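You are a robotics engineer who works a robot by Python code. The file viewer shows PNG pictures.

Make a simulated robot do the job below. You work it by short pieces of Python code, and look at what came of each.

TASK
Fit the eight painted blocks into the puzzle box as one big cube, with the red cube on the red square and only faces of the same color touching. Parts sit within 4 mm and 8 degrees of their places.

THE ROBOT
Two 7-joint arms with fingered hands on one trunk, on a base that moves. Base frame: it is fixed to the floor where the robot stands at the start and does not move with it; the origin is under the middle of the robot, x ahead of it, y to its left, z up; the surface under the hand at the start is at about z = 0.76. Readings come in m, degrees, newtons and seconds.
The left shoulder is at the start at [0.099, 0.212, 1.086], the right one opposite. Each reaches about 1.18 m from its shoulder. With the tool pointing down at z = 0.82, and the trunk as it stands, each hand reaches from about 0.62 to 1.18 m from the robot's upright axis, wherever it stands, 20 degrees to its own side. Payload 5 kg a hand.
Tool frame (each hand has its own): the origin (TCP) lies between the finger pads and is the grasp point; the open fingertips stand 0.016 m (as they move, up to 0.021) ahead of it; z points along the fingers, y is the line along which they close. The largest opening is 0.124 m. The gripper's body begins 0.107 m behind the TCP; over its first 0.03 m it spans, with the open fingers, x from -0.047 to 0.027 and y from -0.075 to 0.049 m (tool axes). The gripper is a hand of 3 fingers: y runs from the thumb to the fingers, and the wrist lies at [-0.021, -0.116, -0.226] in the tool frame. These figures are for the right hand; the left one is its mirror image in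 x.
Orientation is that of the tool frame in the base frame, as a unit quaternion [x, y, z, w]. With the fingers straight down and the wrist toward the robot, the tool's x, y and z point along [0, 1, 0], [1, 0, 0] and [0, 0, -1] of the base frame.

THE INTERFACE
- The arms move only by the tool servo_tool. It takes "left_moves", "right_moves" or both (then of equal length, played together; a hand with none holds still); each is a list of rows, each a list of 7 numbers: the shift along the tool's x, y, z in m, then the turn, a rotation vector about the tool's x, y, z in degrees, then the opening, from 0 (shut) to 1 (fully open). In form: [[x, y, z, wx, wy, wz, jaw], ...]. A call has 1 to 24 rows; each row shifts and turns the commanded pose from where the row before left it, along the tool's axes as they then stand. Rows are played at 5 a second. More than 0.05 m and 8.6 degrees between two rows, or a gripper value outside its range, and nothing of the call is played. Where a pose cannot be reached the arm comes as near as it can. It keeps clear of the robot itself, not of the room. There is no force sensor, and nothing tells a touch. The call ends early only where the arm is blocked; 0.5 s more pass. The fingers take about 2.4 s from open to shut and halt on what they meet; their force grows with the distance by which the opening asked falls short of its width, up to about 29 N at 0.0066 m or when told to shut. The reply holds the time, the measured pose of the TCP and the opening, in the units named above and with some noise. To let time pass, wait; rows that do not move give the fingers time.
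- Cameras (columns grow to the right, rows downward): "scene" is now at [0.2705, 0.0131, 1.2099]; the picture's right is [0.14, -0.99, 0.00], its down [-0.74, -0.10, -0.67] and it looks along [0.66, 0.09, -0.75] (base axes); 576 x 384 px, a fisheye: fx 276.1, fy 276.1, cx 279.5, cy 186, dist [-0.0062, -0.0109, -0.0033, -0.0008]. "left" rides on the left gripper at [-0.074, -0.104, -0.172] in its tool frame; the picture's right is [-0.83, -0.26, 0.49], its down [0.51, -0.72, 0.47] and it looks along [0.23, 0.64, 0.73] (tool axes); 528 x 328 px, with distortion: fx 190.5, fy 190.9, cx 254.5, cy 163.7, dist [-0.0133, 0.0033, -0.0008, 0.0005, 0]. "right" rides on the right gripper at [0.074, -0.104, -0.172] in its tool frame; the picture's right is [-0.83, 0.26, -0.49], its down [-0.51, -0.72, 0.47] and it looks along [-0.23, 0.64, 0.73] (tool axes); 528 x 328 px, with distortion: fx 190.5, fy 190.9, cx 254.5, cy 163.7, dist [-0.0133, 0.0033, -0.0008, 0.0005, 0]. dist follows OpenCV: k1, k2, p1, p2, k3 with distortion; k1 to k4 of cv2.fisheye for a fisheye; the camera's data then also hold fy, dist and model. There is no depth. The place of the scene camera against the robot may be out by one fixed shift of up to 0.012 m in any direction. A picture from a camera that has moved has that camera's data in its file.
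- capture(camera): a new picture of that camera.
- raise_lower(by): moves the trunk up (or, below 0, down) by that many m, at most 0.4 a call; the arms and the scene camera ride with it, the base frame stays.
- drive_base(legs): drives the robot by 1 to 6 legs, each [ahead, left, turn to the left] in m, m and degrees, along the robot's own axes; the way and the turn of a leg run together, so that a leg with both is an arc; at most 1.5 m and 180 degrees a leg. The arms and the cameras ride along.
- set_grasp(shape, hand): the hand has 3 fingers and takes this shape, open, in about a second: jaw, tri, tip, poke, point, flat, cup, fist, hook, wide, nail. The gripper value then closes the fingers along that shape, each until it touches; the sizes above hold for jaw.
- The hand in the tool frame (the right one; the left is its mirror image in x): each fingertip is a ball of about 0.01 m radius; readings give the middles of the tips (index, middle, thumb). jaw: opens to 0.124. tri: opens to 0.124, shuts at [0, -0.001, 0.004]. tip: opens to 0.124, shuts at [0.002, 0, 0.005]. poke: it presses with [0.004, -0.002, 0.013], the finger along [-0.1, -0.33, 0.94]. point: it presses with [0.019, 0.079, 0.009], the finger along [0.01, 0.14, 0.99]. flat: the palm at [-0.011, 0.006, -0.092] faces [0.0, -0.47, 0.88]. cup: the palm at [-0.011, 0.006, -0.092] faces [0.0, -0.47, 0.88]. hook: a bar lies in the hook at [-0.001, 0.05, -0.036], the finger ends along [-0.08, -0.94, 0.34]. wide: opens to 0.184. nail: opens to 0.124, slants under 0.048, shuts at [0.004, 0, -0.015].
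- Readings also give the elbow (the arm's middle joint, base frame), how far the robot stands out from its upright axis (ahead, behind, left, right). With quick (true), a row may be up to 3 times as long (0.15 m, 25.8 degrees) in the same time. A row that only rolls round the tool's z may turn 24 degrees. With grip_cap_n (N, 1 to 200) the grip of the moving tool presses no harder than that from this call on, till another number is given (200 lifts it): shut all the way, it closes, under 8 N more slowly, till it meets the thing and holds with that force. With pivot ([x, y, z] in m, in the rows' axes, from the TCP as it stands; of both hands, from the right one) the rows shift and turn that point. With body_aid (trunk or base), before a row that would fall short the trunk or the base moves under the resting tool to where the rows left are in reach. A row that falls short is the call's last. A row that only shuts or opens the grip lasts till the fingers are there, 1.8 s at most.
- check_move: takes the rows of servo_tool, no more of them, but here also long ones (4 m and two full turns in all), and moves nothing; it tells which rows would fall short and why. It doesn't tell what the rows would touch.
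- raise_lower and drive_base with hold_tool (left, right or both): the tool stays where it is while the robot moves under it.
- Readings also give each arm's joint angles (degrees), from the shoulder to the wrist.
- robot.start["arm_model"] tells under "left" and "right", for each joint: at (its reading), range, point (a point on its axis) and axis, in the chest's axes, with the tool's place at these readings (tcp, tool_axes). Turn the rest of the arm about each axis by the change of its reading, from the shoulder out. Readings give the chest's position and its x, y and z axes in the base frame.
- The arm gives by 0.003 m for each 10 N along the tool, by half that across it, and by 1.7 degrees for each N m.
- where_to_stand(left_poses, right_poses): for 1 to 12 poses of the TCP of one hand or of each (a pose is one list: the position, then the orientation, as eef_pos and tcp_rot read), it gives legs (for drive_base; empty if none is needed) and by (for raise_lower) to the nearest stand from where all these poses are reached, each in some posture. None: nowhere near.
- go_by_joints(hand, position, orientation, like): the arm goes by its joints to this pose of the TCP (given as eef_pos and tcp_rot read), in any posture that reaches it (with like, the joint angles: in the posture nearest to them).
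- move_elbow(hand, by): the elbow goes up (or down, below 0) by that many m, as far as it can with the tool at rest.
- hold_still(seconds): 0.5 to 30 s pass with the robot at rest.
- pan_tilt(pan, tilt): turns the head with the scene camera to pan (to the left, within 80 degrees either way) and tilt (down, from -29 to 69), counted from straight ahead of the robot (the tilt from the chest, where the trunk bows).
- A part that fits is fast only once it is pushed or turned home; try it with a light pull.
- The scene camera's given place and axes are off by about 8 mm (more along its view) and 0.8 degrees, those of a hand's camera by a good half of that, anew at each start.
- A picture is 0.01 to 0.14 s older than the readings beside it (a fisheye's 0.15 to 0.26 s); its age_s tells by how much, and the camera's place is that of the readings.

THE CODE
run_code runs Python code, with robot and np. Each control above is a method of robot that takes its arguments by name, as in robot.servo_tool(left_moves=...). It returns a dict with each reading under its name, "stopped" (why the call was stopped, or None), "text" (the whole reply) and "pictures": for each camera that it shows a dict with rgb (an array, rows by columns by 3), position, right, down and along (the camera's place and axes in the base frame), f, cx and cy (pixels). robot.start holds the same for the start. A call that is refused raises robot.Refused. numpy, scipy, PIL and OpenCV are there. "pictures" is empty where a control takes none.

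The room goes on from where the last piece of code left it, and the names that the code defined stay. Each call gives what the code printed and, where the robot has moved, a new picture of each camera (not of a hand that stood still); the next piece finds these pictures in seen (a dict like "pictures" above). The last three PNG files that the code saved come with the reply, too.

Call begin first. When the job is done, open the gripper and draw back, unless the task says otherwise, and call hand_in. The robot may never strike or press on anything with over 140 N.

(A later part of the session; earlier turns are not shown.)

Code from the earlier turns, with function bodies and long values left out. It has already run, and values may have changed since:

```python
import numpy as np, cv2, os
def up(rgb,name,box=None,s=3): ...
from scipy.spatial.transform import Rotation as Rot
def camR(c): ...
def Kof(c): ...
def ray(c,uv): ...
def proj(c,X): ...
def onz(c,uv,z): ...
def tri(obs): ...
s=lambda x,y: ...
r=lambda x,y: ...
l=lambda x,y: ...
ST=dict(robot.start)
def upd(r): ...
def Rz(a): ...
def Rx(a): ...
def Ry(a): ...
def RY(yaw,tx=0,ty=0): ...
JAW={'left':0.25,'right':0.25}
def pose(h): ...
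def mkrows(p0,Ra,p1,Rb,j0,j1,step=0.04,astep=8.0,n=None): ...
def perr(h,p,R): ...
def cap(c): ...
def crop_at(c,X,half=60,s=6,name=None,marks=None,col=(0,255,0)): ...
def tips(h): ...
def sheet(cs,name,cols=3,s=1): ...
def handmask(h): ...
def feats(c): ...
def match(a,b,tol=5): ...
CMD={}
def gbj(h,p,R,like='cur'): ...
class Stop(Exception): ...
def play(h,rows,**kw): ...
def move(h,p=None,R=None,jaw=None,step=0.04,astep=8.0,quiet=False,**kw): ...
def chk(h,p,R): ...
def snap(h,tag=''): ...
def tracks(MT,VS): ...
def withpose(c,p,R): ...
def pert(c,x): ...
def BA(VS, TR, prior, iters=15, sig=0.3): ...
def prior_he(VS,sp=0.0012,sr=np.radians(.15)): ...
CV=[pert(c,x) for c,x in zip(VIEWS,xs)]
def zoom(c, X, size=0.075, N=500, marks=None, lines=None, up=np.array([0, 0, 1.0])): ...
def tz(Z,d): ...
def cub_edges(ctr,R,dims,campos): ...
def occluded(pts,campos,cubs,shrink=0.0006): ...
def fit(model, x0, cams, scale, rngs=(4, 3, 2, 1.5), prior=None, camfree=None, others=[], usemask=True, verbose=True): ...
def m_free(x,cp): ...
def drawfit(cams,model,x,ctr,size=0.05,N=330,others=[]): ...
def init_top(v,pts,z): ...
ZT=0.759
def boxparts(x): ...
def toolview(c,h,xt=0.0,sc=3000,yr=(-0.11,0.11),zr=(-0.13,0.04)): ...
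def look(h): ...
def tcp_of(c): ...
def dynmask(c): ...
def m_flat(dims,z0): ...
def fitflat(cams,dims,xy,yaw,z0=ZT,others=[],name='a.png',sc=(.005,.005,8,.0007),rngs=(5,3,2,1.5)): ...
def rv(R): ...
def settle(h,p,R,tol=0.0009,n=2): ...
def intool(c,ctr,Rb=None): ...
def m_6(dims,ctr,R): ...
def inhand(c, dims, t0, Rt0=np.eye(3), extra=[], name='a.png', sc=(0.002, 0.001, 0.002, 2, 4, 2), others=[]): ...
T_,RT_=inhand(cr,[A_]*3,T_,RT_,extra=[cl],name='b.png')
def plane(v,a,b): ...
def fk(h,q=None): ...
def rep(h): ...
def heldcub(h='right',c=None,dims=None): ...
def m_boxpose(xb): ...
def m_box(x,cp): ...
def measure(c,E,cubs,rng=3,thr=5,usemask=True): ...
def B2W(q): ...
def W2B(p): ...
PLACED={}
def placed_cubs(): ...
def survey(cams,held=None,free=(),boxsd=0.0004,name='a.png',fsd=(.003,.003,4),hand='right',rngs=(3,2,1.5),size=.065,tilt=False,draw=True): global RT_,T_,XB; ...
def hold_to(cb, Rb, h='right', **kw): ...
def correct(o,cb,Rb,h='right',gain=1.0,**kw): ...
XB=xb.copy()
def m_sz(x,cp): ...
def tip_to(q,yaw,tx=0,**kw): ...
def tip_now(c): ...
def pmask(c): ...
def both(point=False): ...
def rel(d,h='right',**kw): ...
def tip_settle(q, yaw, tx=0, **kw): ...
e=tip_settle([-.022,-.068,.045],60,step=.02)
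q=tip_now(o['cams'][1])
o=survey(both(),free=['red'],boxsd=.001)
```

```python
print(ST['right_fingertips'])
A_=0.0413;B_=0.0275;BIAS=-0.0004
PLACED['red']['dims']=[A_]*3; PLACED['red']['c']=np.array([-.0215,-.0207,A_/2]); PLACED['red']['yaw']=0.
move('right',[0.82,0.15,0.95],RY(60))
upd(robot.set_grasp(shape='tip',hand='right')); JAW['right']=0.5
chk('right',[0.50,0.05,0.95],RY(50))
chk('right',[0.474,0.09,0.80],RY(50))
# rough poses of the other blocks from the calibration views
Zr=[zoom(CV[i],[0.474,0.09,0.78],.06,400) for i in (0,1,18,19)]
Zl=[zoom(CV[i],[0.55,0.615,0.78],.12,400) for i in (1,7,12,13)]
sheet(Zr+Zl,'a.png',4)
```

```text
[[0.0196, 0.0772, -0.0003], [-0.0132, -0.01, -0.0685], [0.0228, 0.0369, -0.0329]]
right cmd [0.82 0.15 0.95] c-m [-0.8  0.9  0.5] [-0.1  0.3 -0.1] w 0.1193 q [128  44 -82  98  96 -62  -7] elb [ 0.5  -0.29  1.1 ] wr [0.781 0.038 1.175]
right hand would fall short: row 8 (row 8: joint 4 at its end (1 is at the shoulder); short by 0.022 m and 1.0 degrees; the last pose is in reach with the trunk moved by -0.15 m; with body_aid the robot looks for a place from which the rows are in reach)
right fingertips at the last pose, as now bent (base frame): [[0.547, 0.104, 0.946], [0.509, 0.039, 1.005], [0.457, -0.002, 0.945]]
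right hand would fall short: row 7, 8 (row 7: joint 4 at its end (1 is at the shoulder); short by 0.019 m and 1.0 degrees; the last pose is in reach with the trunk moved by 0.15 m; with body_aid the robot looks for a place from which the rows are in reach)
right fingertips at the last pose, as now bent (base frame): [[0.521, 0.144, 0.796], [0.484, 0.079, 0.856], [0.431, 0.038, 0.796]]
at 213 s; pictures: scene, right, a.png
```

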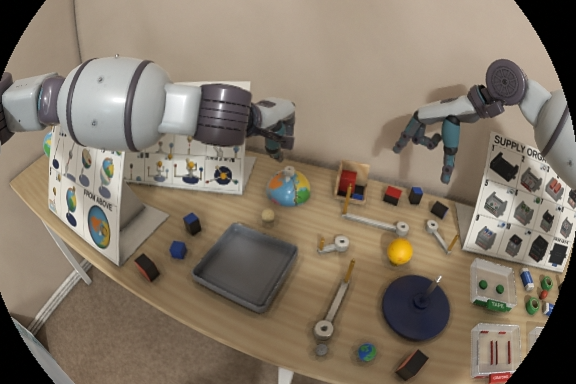

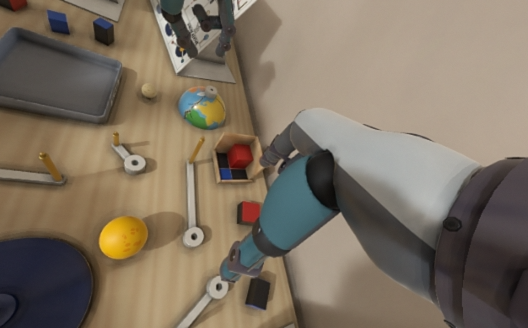

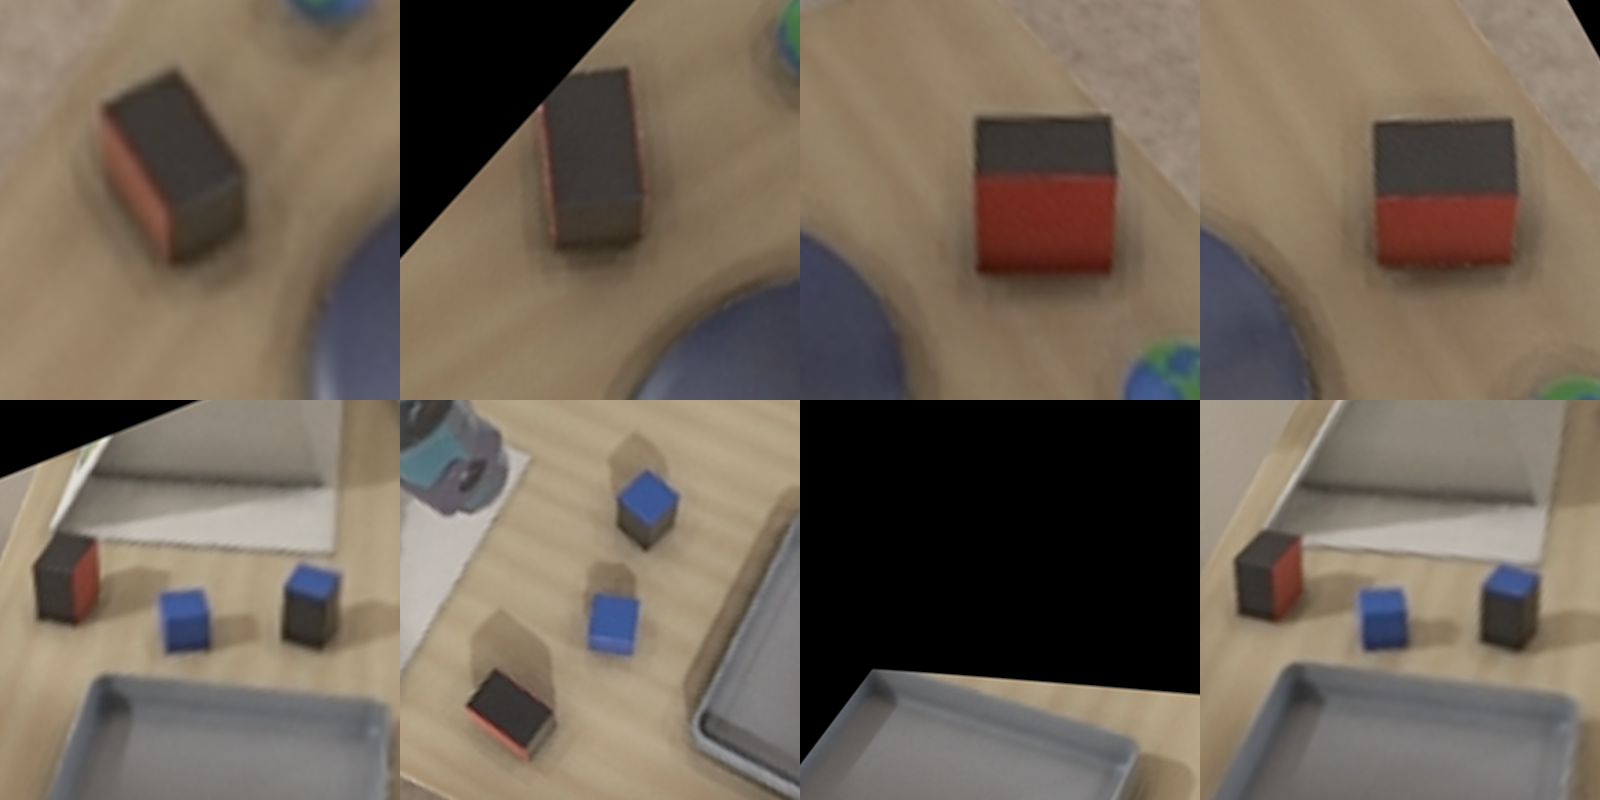

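```python
BP={}
c,yw,l1,l2=init_top(Zr[3],[(173,121),(312,118),(318,192),(176,197)],ZT+A_); print(c,yw,l1,l2)
BP['R2']=fitflat([CV[i] for i in (0,1,18,19)],[A_,B_,A_],c,yw,name='a.png')
LV=[CV[i] for i in (1,7,13,15,0)]
c,yw,l1,l2=init_top(Zl[1],[(95,272),(153,312),(127,345),(68,308)],ZT+A_); print(c,yw,l1,l2)
BP['R3']=fitflat(LV,[A_,B_,A_],c,yw,name='b.png',rngs=(3,2,1.5))
c,yw,l1,l2=init_top(Zl[1],[(192,195),(238,196),(236,238),(188,237)],ZT+B_); print(c,yw,l1,l2)
BP['Bc']=fitflat(LV,[B_,B_,B_],c,yw,name=None,rngs=(3,2,1.5))
c,yw,l1,l2=init_top(Zl[1],[(248,70),(278,97),(248,127),(217,98)],ZT+A_); print(c,yw,l1,l2)
BP['B3']=fitflat(LV,[B_,B_,A_],c,yw,name='c.png',rngs=(3,2,1.5))
print('sheet foot',onz(Zl[1],np.array([[128,55.],[0,270]]),ZT),'tray',onz(Zl[1],np.array([[295,335.],[398,115]]),ZT+.02))
```

```text
[0.4615 0.0944 0.8003] 150.93634166717933 0.04078675770160996 0.025640854423054686
 n [37, 61, 58, 72] med [0.18, 0.38, 0.18, 0.22]
 fit [  0.462    0.0951 150.3664   0.0002] sd [0.0005 0.0004 0.3802 0.0005]
[0.4654 0.63   0.8003] -98.55675786921618 0.03903128761822494 0.023490031397082098
 n [35, 43, 37, 0, 11] med [0.23, 0.18, 0.24, 0.12]
 fit [   0.4657    0.6313 -102.0032   -0.0001] sd [0.0005 0.0007 0.6429 0.0006]
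[0.5418 0.6026 0.7865] -66.77472862226549 0.027577697130580132 0.026136854399634042
 n [20, 24, 21, 27, 6] med [0.13, 0.16, 0.15, 0.07, 0.1]
 fit [  0.5415   0.6021 -76.15    -0.    ] sd [0.0005 0.0006 1.1759 0.0006]
[0.6147 0.6129 0.8003] -111.858401203893 0.026012144123613103 0.0270535625668496
 n [24, 24, 23, 28, 9] med [0.13, 0.1, 0.17, 0.14, 0.25]
 fit [   0.6159    0.6129 -108.6019   -0.0001] sd [0.0005 0.0007 1.1177 0.0006]
sheet foot [[0.6316 0.7055 0.759 ]
 [0.4653 0.7101 0.759 ]] tray [[0.4986 0.5325 0.779 ]
 [0.6534 0.5259 0.779 ]]
at 213 s; pictures: a.png, b.png, c.png
```

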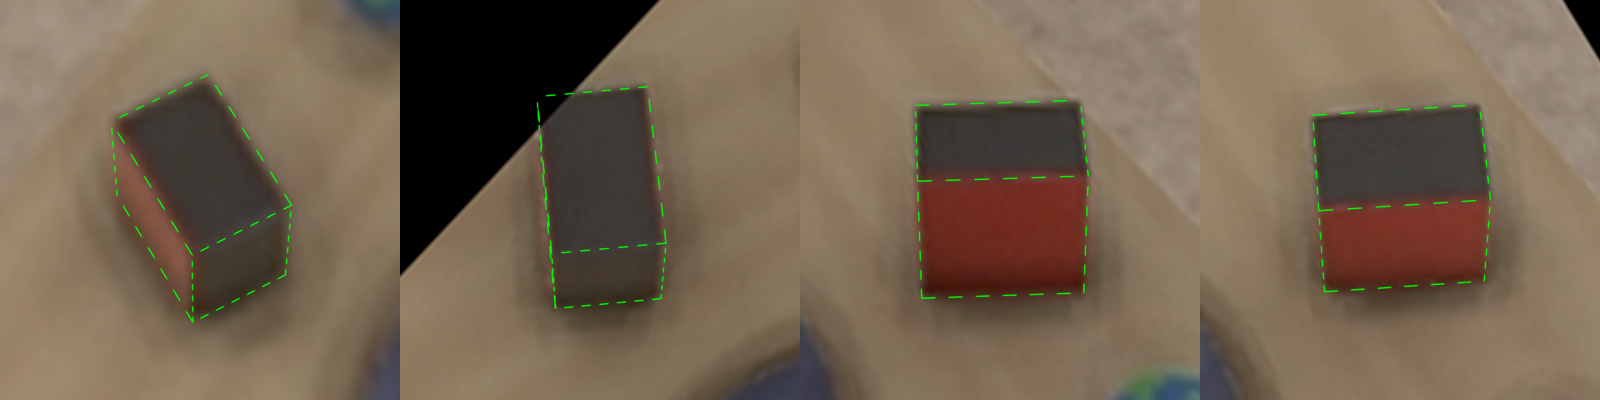

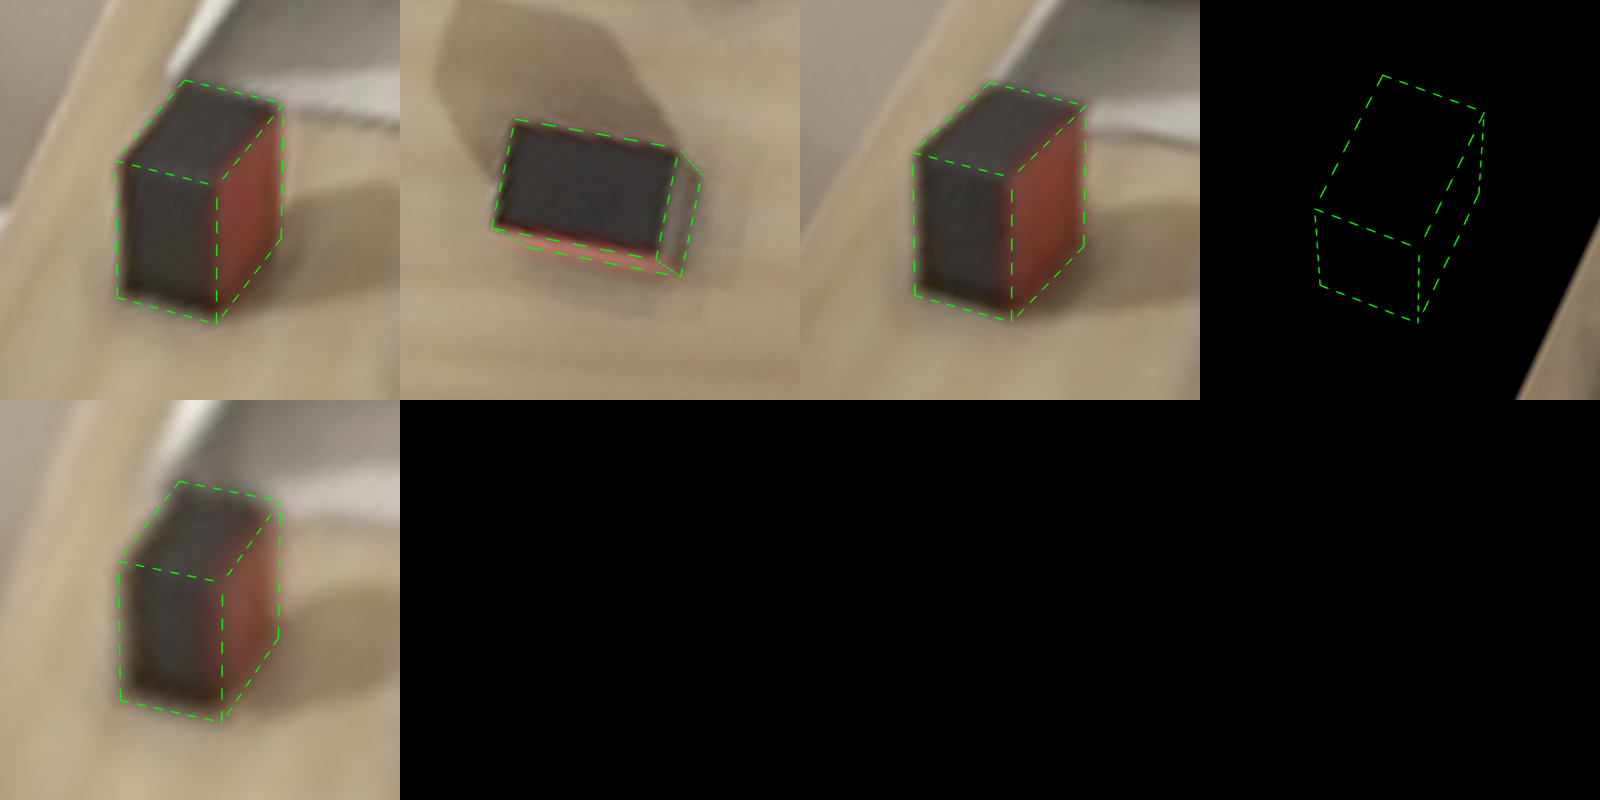

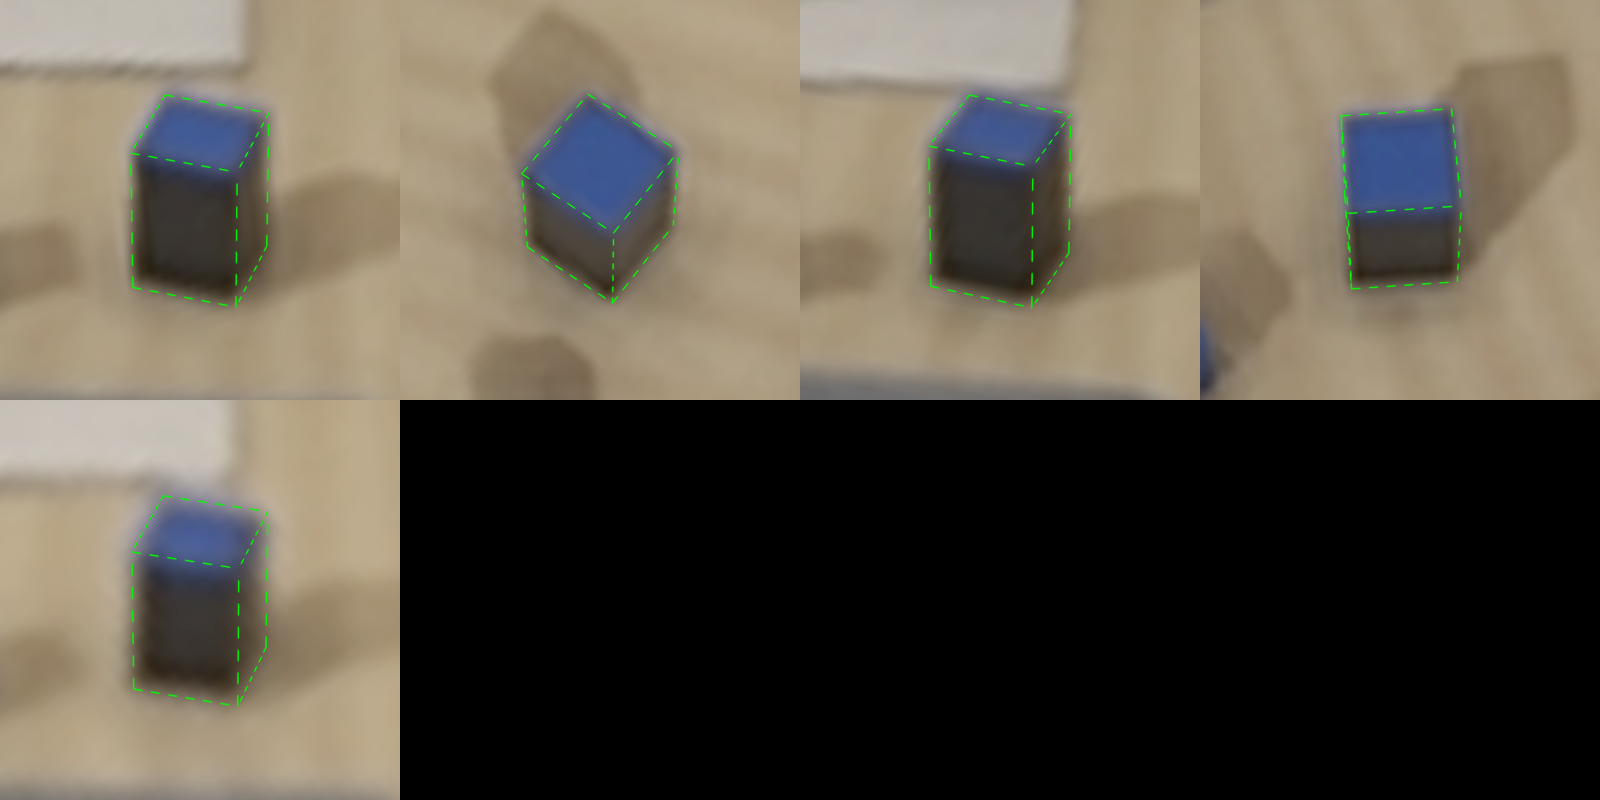

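```python
def P7(p,R): return [float(x) for x in (*p,*Rot.from_matrix(R).as_quat())]
g2=P7([.462,.095,.797],RY(60.4)); g2u=P7([.462,.095,.92],RY(60.4))
g3=P7([.4657,.6313,.797],RY(78)); g3u=P7([.4657,.6313,.92],RY(78))
gc=P7([.5415,.602,.787],RY(104)); gb=P7([.616,.613,.797],RY(71.4)); bx=P7([.88,.28,.81],RY(93,-5))
for nm,ps in (('R2',[g2,g2u]),('R2+box',[g2,g2u,bx]),('R3',[g3,g3u]),('left all',[g3,g3u,gc,gb]),('all',[g2,g2u,g3,g3u,gc,gb,bx])):
    r_=robot.where_to_stand(right_poses=ps); print(nm,r_['text'])
```

```text
R2 legs: [[-0.075, 0.0, 0.0]]
by: 0.0
R2+box legs: [[0.075, 0.3, 0.0]]
by: 0.0
R3 legs: []
by: 0.1
left all legs: []
by: 0.1
all legs: [[0.0, 0.225, 0.0]]
by: -0.1
at 213 s; pictures: scene
```

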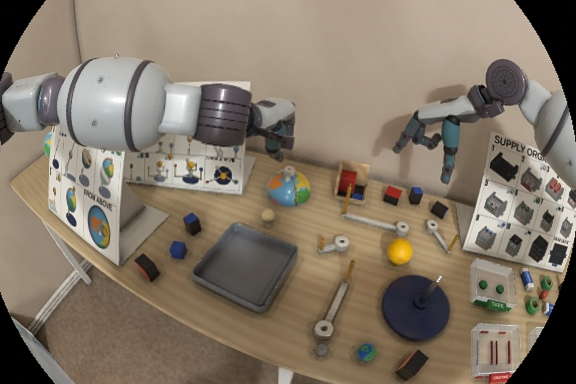

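```python
def drive(legs,hold=None):
    kw={'hold_tool':hold} if hold else {}
    r=upd(robot.drive_base(legs=legs,**kw))
    for h in('left','right'): CMD[h]=pose(h)
    print('base',ST['robot x, y, heading'],ST['left_eef_pos'],ST['right_eef_pos'])
    if r.get('stopped'): raise Stop(r['text'][:500])
move('right',[0.8,0.12,0.99],RY(60),jaw=0.45)
drive([[-0.11,0,0]])
upd(robot.pan_tilt(pan=0,tilt=42))
move('right',[0.52,0.05,0.97],RY(60.4))
move('right',[0.475,0.05,0.89],RY(60.4)); c1=look('right')
move('right',[0.462,0.095,0.85],RY(60.4)); c2=look('right')
x=fitflat([c1,c2],[A_,B_,A_],BP['R2'][:2],BP['R2'][2]); BP['R2']=x
```

```text
right cmd [0.8  0.12 0.99] c-m [-0.8  0.9 -1.9] [ 0.   0.1 -0.1] w 0.054 q [130  48 -80 100 100 -66  -7] elb [ 0.48 -0.32  1.12] wr [0.762 0.007 1.218]
base [-0.0828, 0.2234, 0.0] [0.687, 0.4635, 0.9179] [0.6893, 0.1194, 0.99]
right cmd [0.52 0.05 0.97] c-m [ 4.7 -2.7  1.9] [0.1 0.3 0.2] w 0.0552 q [127  68 -77 127  99 -64   0] elb [ 0.23 -0.42  1.1 ] wr [ 0.475 -0.06   1.193]
right cmd [0.475 0.05  0.89 ] c-m [ 2.4  0.9 -0.6] [0.  0.1 0.2] w 0.0552 q [120  72 -80 134  91 -58   2] elb [ 0.19 -0.43  1.08] wr [ 0.433 -0.062  1.116]
right cmd [0.462 0.095 0.85 ] c-m [ 3.5 -0.3 -2.6] [0.  0.1 0.2] w 0.0552 q [117  67 -83 137  80 -55  11] elb [ 0.23 -0.42  1.07] wr [ 0.418 -0.016  1.079]
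 n [63, 62] med [0.28, 0.2]
 fit [  0.4606   0.0959 149.6964  -0.0004] sd [0.0005 0.0005 0.5215 0.0006]
at 223 s; pictures: scene, right, left, a.png
```

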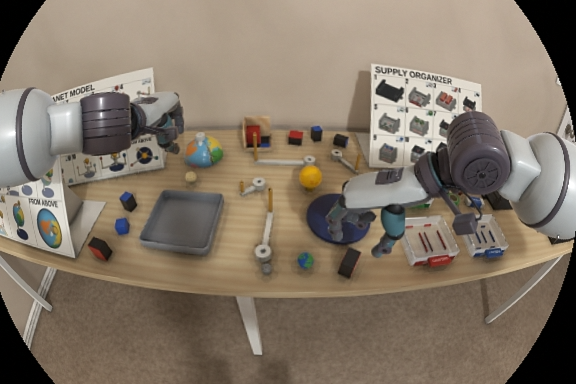

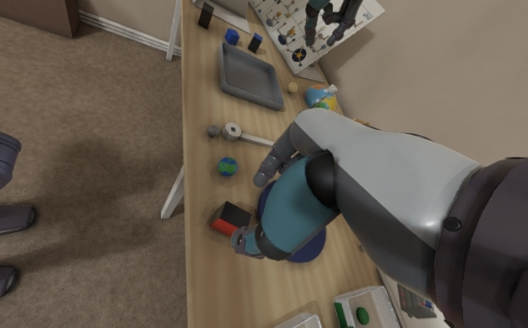

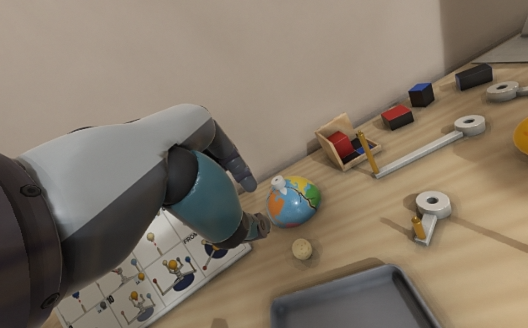

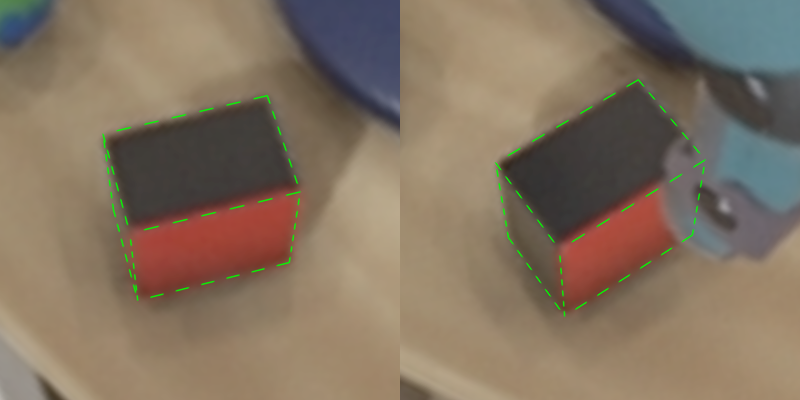

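```python
def descend(h,ctr,R,T,up=0.035):
    p=np.array(ctr)-R@np.array(T)
    move(h,p+[0,0,up],R,quiet=True); c=look(h); e=p+[0,0,up]-tcp_of(c)[0]; print(' hover err',np.round(e*1e3,1))
    move(h,p+e,R,step=.01); return settle(h,p,R,tol=.001)
def closeup(h,dims,T,RT=np.eye(3),cap=7,lift=0.02):
    global T_,RT_
    play(h,[[0,0,0,0,0,0,0.0]],grip_cap_n=cap); upd(robot.hold_still(seconds=0.8)); print(ST[h+'_width'],ST[h+'_fingertips'])
    move(h,CMD[h][0]+[0,0,lift],step=0.007)
    c=look(h); T_,RT_=inhand(c,dims,np.array(T),RT,sc=(.002,.0007,.0007,2,4,2)); return c
Rg=RY(x[2]-90); T=[-.004,-.0005,.0165]
c=descend('right',[x[0],x[1],ZT+A_/2],Rg,T)
xx=fitflat([c],[A_,B_,A_],x[:2],x[2],name=None); print(intool(c,[xx[0],xx[1],ZT+A_/2]))
c=closeup('right',[A_,B_,A_],T)
```

```text
hover err [ 0.6 -0.7 -1.2]
right cmd [0.4581 0.0977 0.795 ] c-m [ 0.6 -0.6  1.1] [0.  0.  0.1] w 0.0552 q [112  67 -85 137  73 -52  12] elb [ 0.23 -0.41  1.04] wr [ 0.416 -0.012  1.02 ]
   settle err mm [-0.3  0.1  0.8] deg [ 0.04  0.08 -0.02]
 n [62] med [0.17]
 fit [  0.4618   0.0959 149.274   -0.0004] sd [0.0007 0.0006 0.5949 0.0006]
[-0.0046  0.      0.0157]
0.0249 [[0.0015, 0.0203, 0.0054], [-0.0125, -0.004, -0.0714], [0.0001, -0.0239, 0.0029]]
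right cmd [0.4581 0.0977 0.815 ] c-m [-2.4  1.4 -1.5] [0.  0.  0.1] w 0.0249 q [114  67 -83 137  76 -54  12] elb [ 0.23 -0.41  1.04] wr [ 0.418 -0.013  1.041]
 n [42] med [0.09]
 in hand mm [-4.5 -0.  16.4] deg [0.7 1.3 0.2] sd [0.2 0.4 0.6] [0.6 0.4 0.6]
at 231 s; pictures: scene, right, a.png
```

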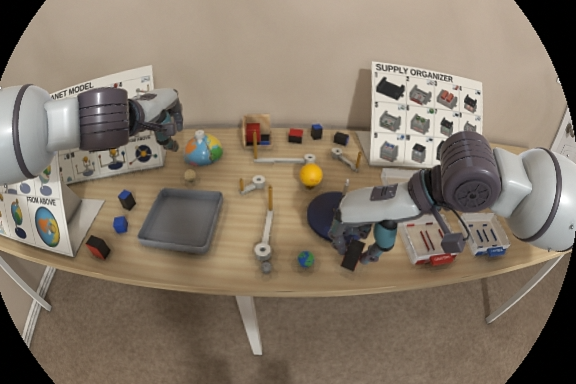

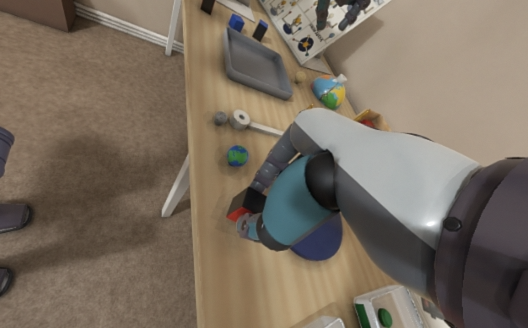

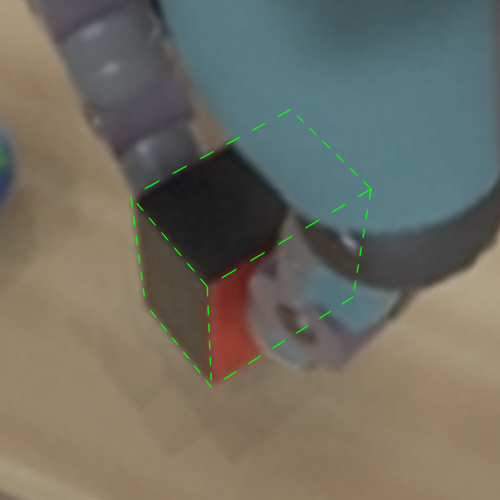

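```python
move('right',[0.47,0.09,0.97],step=.03)
move('right',[0.68,0.15,0.98],RY(80),step=.03)
drive([[0.11,0,0]])
upd(robot.pan_tilt(pan=5,tilt=38))
move('left',[0.8,0.46,0.92],RY(0,-25))
DIM=[A_,B_,A_]; RB=RY(90); tgt=np.array([-.0508,-.0568,A_/2])
hold_to(tgt+[0,0,.13],RB,step=.03)
hold_to(tgt+[0,0,.055],RB,step=.02)
o=survey(both(),DIM,boxsd=.002); T_,RT_=o['T'],o['RT']
```

```text
right cmd [0.47 0.09 0.97] c-m [-0.1 -0.  -1.3] [0.  0.  0.1] w 0.0249 q [126  66 -74 134  96 -65  10] elb [ 0.24 -0.41  1.1 ] wr [ 0.429 -0.021  1.196]
right cmd [0.68 0.15 0.98] c-m [ 1.7 -1.   0.7] [-0.1  0.   0.1] w 0.0249 q [126  43 -75  95 108 -71 -28] elb [ 0.39 -0.28  1.09] wr [0.678 0.033 1.205]
base [0.0275, 0.2227, 0.3] [0.7969, 0.4659, 0.9202] [0.7898, 0.1509, 0.9806]
left cmd [0.8  0.46 0.92] c-m [-0.8 -1.   1.1] [0. 0. 0.] w 0.0298 q [-29 118  60 127  29 -59  89] elb [0.36 0.84 1.17] wr [0.6   0.482 1.074]
right cmd [0.8777 0.2748 0.9364] c-m [ 1.4 -1.1  0.8] [0.1 0.1 0.2] w 0.0249 q [123  23 -75  72 109 -74 -46] elb [ 0.58 -0.14  1.07] wr [0.898 0.159 1.16 ]
right cmd [0.8777 0.2748 0.8614] c-m [-1. -1. -1.] [0.1 0.1 0.2] w 0.0249 q [119  23 -77  72 107 -70 -49] elb [ 0.58 -0.14  1.04] wr [0.9   0.159 1.087]
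 n [207, 105] med [0.22, 0.14]
 box shift [-0.3  1.3] 0.27
  held c [-50.4 -56.8  79.3] rot [-0.3  0.8 -0.2] bottom v [29.9 30.1 71.2 71.4] u [43.1 43.3 70.6 70.8] z [58.3 58.5 58.9 59.1] | T [-3.8 -1.  14.2] [1.  2.2 0. ]
at 243 s; pictures: scene, right, left, a.png
```

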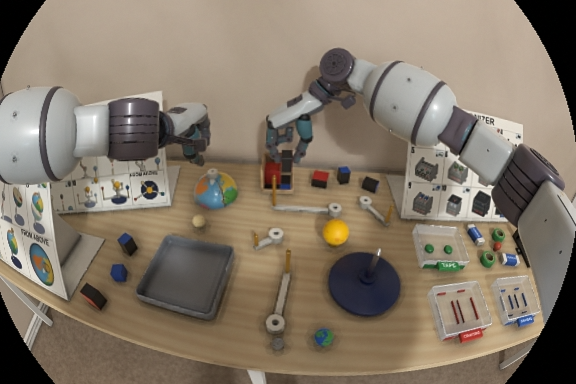

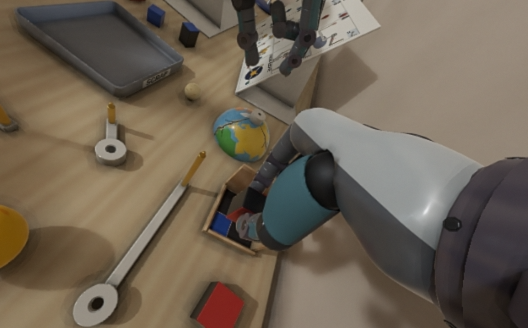

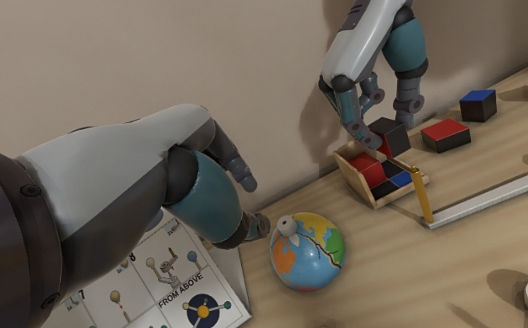

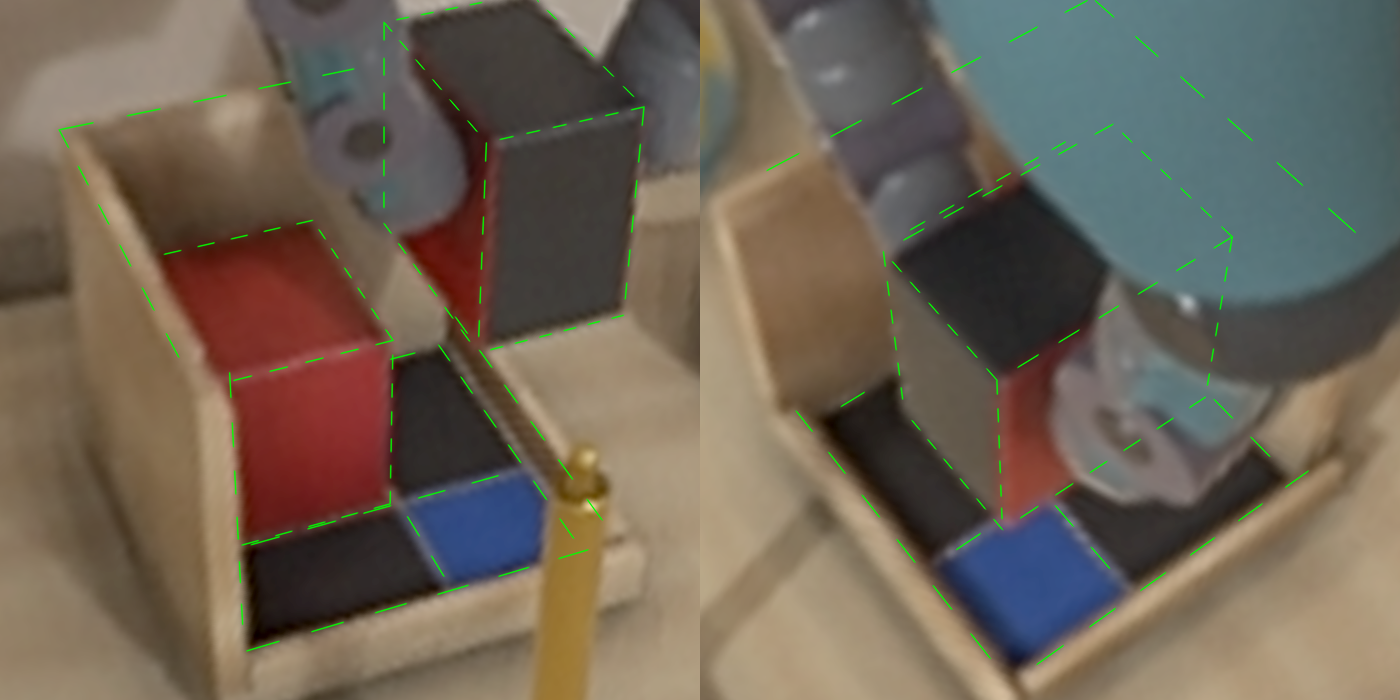

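```python
correct(o,tgt+[-.001,-.0015,.03],RB,step=.008)
o=survey(both(),DIM,draw=False)
correct(o,tgt+[0,0,.0105],RB,step=.005)
o=survey(both(),DIM)
```

```text
right cmd [0.8761 0.2731 0.8327] c-m [-1.5 -2.3 -0.4] [-0.2  0.2 -0. ] w 0.0249 q [117  24 -78  73 106 -68 -50] elb [ 0.58 -0.15  1.02] wr [0.896 0.157 1.057]
 n [160, 86] med [0.27, 0.16]
 box shift [0.1 0.1] 0.2
  held c [-51.3 -57.1  50. ] rot [ 0.1  0.1 -0.1] bottom v [30.6 30.7 71.9 72. ] u [43.3 43.3 70.8 70.8] z [29.3 29.3 29.3 29.4] | T [-3.5 -1.3 13.7] [1.  2.4 0.1]
right cmd [0.8766 0.2735 0.8138] c-m [ 0.9 -0.5 -0.2] [-0.2  0.1 -0.1] w 0.0249 q [116  24 -78  73 106 -67 -51] elb [ 0.57 -0.15  1.01] wr [0.896 0.156 1.038]
 n [131, 78] med [0.26, 0.25]
 box shift [-0.  -0.2] 0.13
  held c [-52.3 -57.1  31.7] rot [ 0.1 -0.3 -0. ] bottom v [31.6 31.6 72.9 72.9] u [43.3 43.3 70.8 70.8] z [10.9 11.  11.2 11.2] | T [-3.8 -1.  14.2] [1.1 2.1 0.2]
at 248 s; pictures: scene, right, a.png
```

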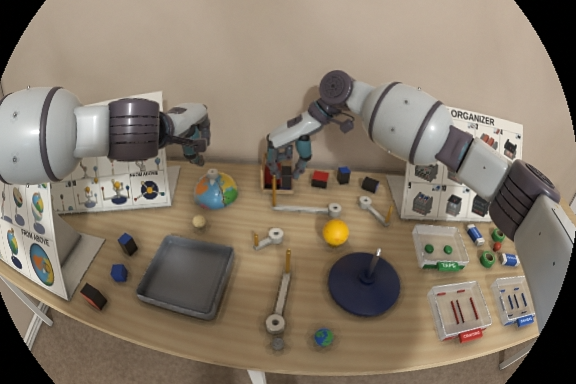

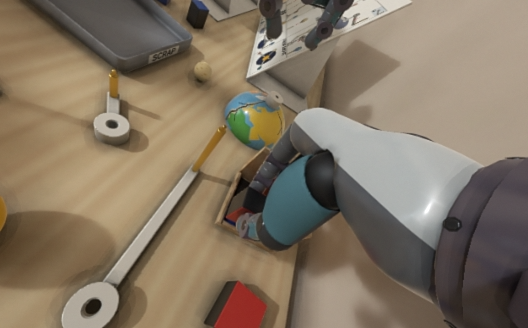

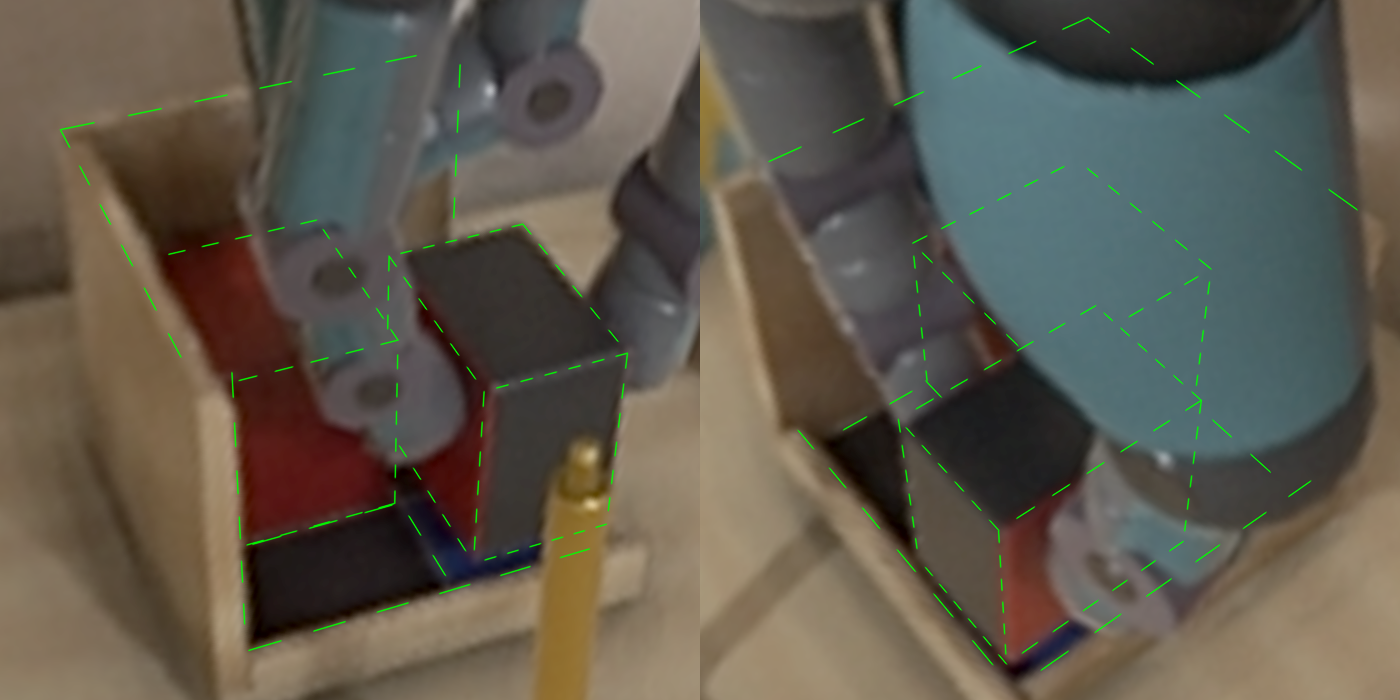

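```python
tgt=np.array([-.0503,-.0566,A_/2])
correct(o,tgt+[0,0,.009],RB,step=.003)
o=survey(both(),DIM,draw=False)
correct(o,tgt+[0,0,.003],RB,step=.002)
o=survey(both(),DIM)
```

```text
right cmd [0.8786 0.2741 0.8118] c-m [-0.6 -0.5  0.7] [-0.4 -0.2  0.1] w 0.0249 q [116  24 -78  72 106 -67 -51] elb [ 0.58 -0.14  1.01] wr [0.9   0.156 1.036]
 n [140, 77] med [0.23, 0.21]
 box shift [-0.  -0.2] 0.19
  held c [-50.7 -57.1  29.6] rot [ 0.3  0.5 -0.1] bottom v [30.2 30.3 71.5 71.6] u [43.3 43.3 70.8 70.8] z [8.7 8.9 9.1 9.2] | T [-3.6 -1.2 13.8] [0.9 2.3 0.2]
right cmd [0.8789 0.2747 0.8057] c-m [ 0.1 -1.9  1.8] [-0.  -0.1  0. ] w 0.0249 q [115  23 -78  72 105 -67 -51] elb [ 0.58 -0.14  1.01] wr [0.899 0.16  1.03 ]
 n [123, 80] med [0.32, 0.2]
 box shift [-0.  -0.1] 0.05
  held c [-50.4 -57.   21.9] rot [-1.8  3.  -0.3] bottom v [30.8 30.9 72.1 72.2] u [43.8 44.  71.3 71.5] z [-0.2  0.7  1.9  2.8] | T [-2.5 -2.5 14.6] [2.5 5.3 0.5]
at 251 s; pictures: scene, right, a.png
```

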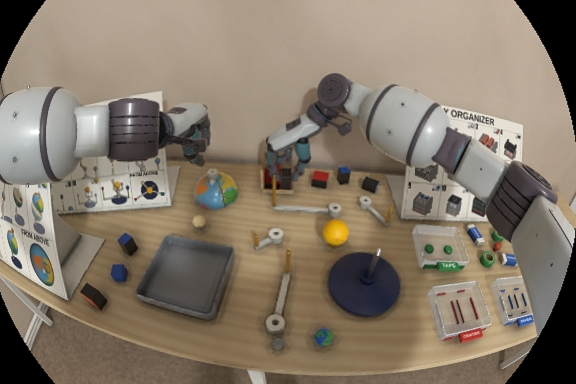

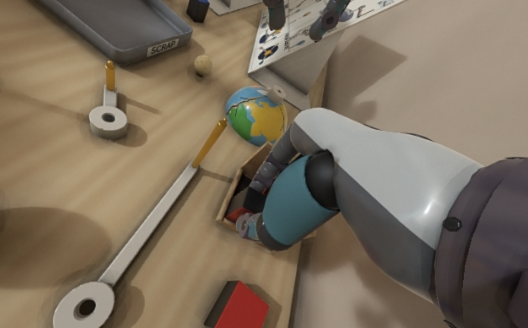

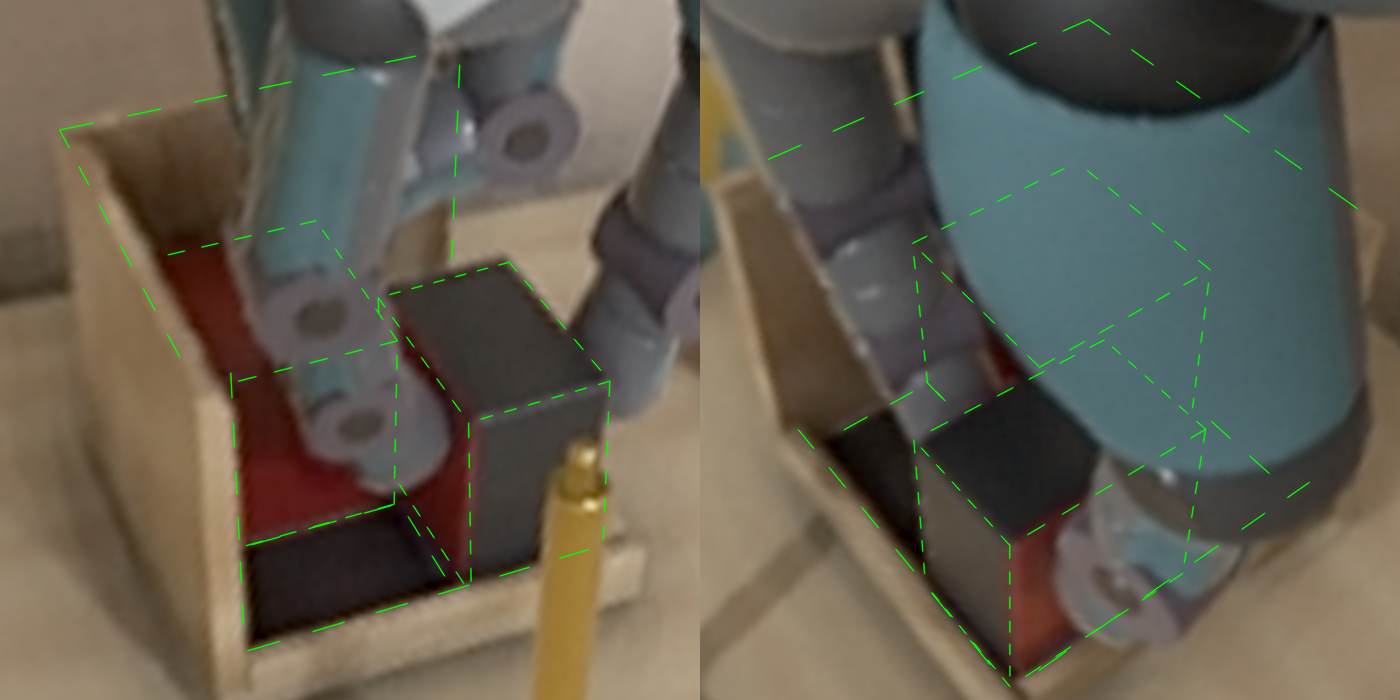

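```python
print(T_*1e3,rv(RT_))
cs=both()
inhand(cs[1],DIM,T_,RT_,sc=(.001,.0005,.0005,2,4,2),name='b.png',others=boxparts(XB[:10])[2])
sheet([zoom(c,B2W([-.062,-.057,.015]),.035,700) for c in cs],'a.png',2)
```

```text
[-3.7857 -1.0121 14.2306] [0.9922 2.2175 0.0002]
 n [36] med [0.21]
 in hand mm [-2.8 -1.6 14.6] deg [ 1.7  4.3 -0.3] sd [0.3 0.4 0.5] [0.9 0.6 0.7]
at 252 s; pictures: scene, b.png, a.png
```

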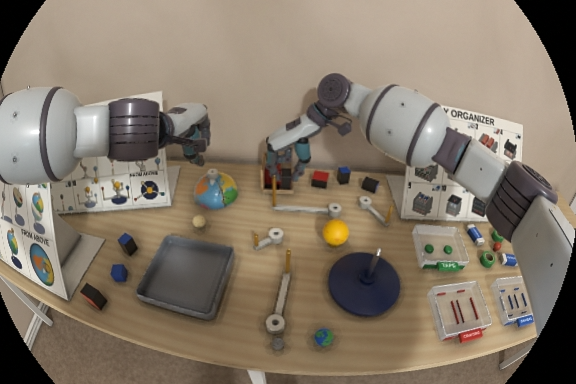

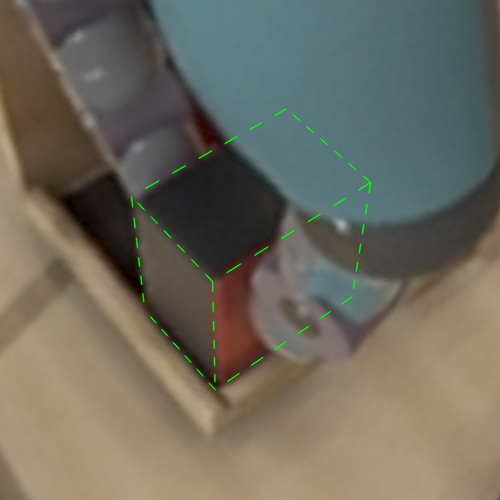

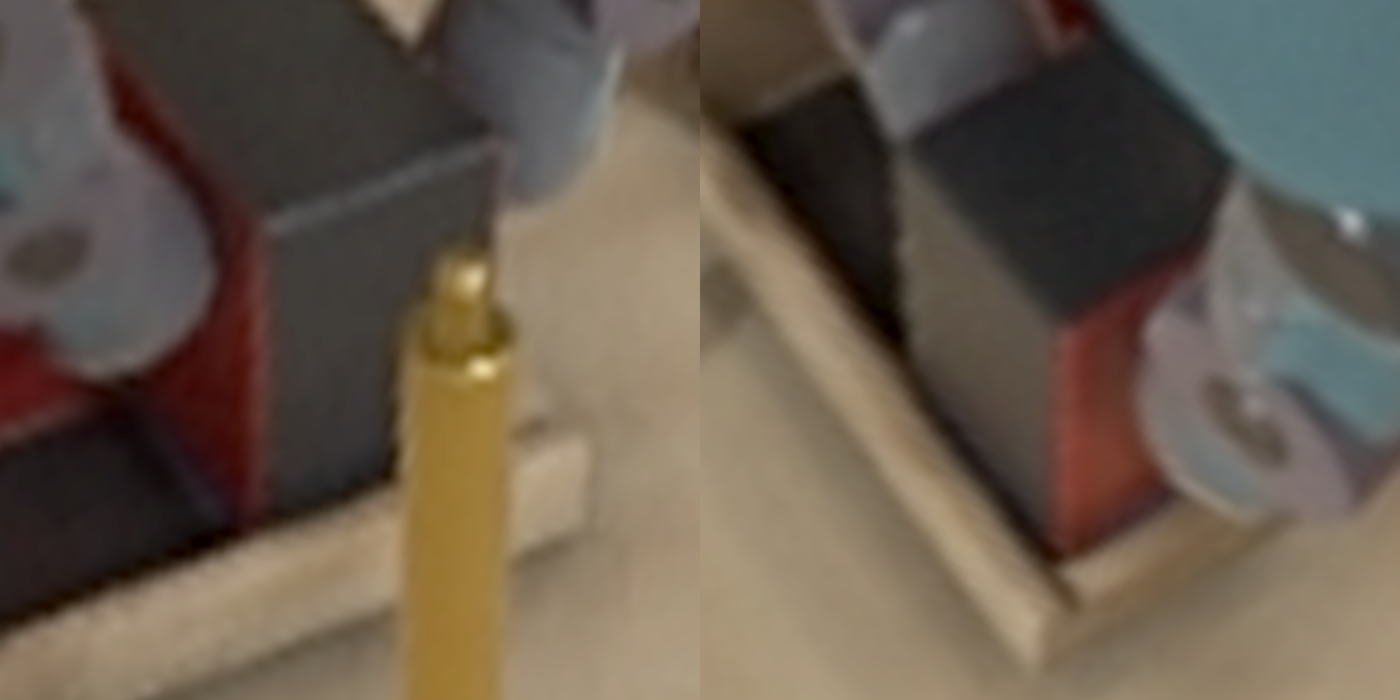

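```python
rel([0,0,-.0028],step=.001)
play('right',[[0,0,0,0,0,0,0.275]]); upd(robot.hold_still(seconds=0.6)); print(ST['right_width'],ST['right_fingertips'])
rel([0,0,.03],step=.005,quiet=True)
rel([0,-.02,.05],step=.02)
PLACED['R2']=dict(c=tgt.copy(),yaw=0.,dims=DIM)
o=survey(both(),free=['R2'],boxsd=.001)
```

```text
right cmd [0.8789 0.2747 0.8029] c-m [ 0.  -1.7  0.6] [-0.  -0.1  0. ] w 0.0249 q [115  23 -78  72 105 -67 -52] elb [ 0.57 -0.14  1.01] wr [0.899 0.159 1.028]
0.0347 [[0.0008, 0.0256, 0.0046], [-0.0126, -0.0036, -0.0564], [0.0002, -0.0286, 0.0029]]
right cmd [0.8801 0.2547 0.8829] c-m [ 1.3 -0.8 -0.4] [-0.   0.   0.3] w 0.0347 q [120  25 -76  73 108 -71 -50] elb [ 0.58 -0.16  1.04] wr [0.899 0.139 1.107]
 n [183, 133] med [0.28, 0.23]
 box shift [-0.4 -0.2] 0.19
  R2 v [29.3 70.6] u [41.9 69.4] yaw 0.7 dz -0.1 tilt [-0. -0.] sd [0.3 0.2] 0.6
at 259 s; pictures: scene, right, a.png
```

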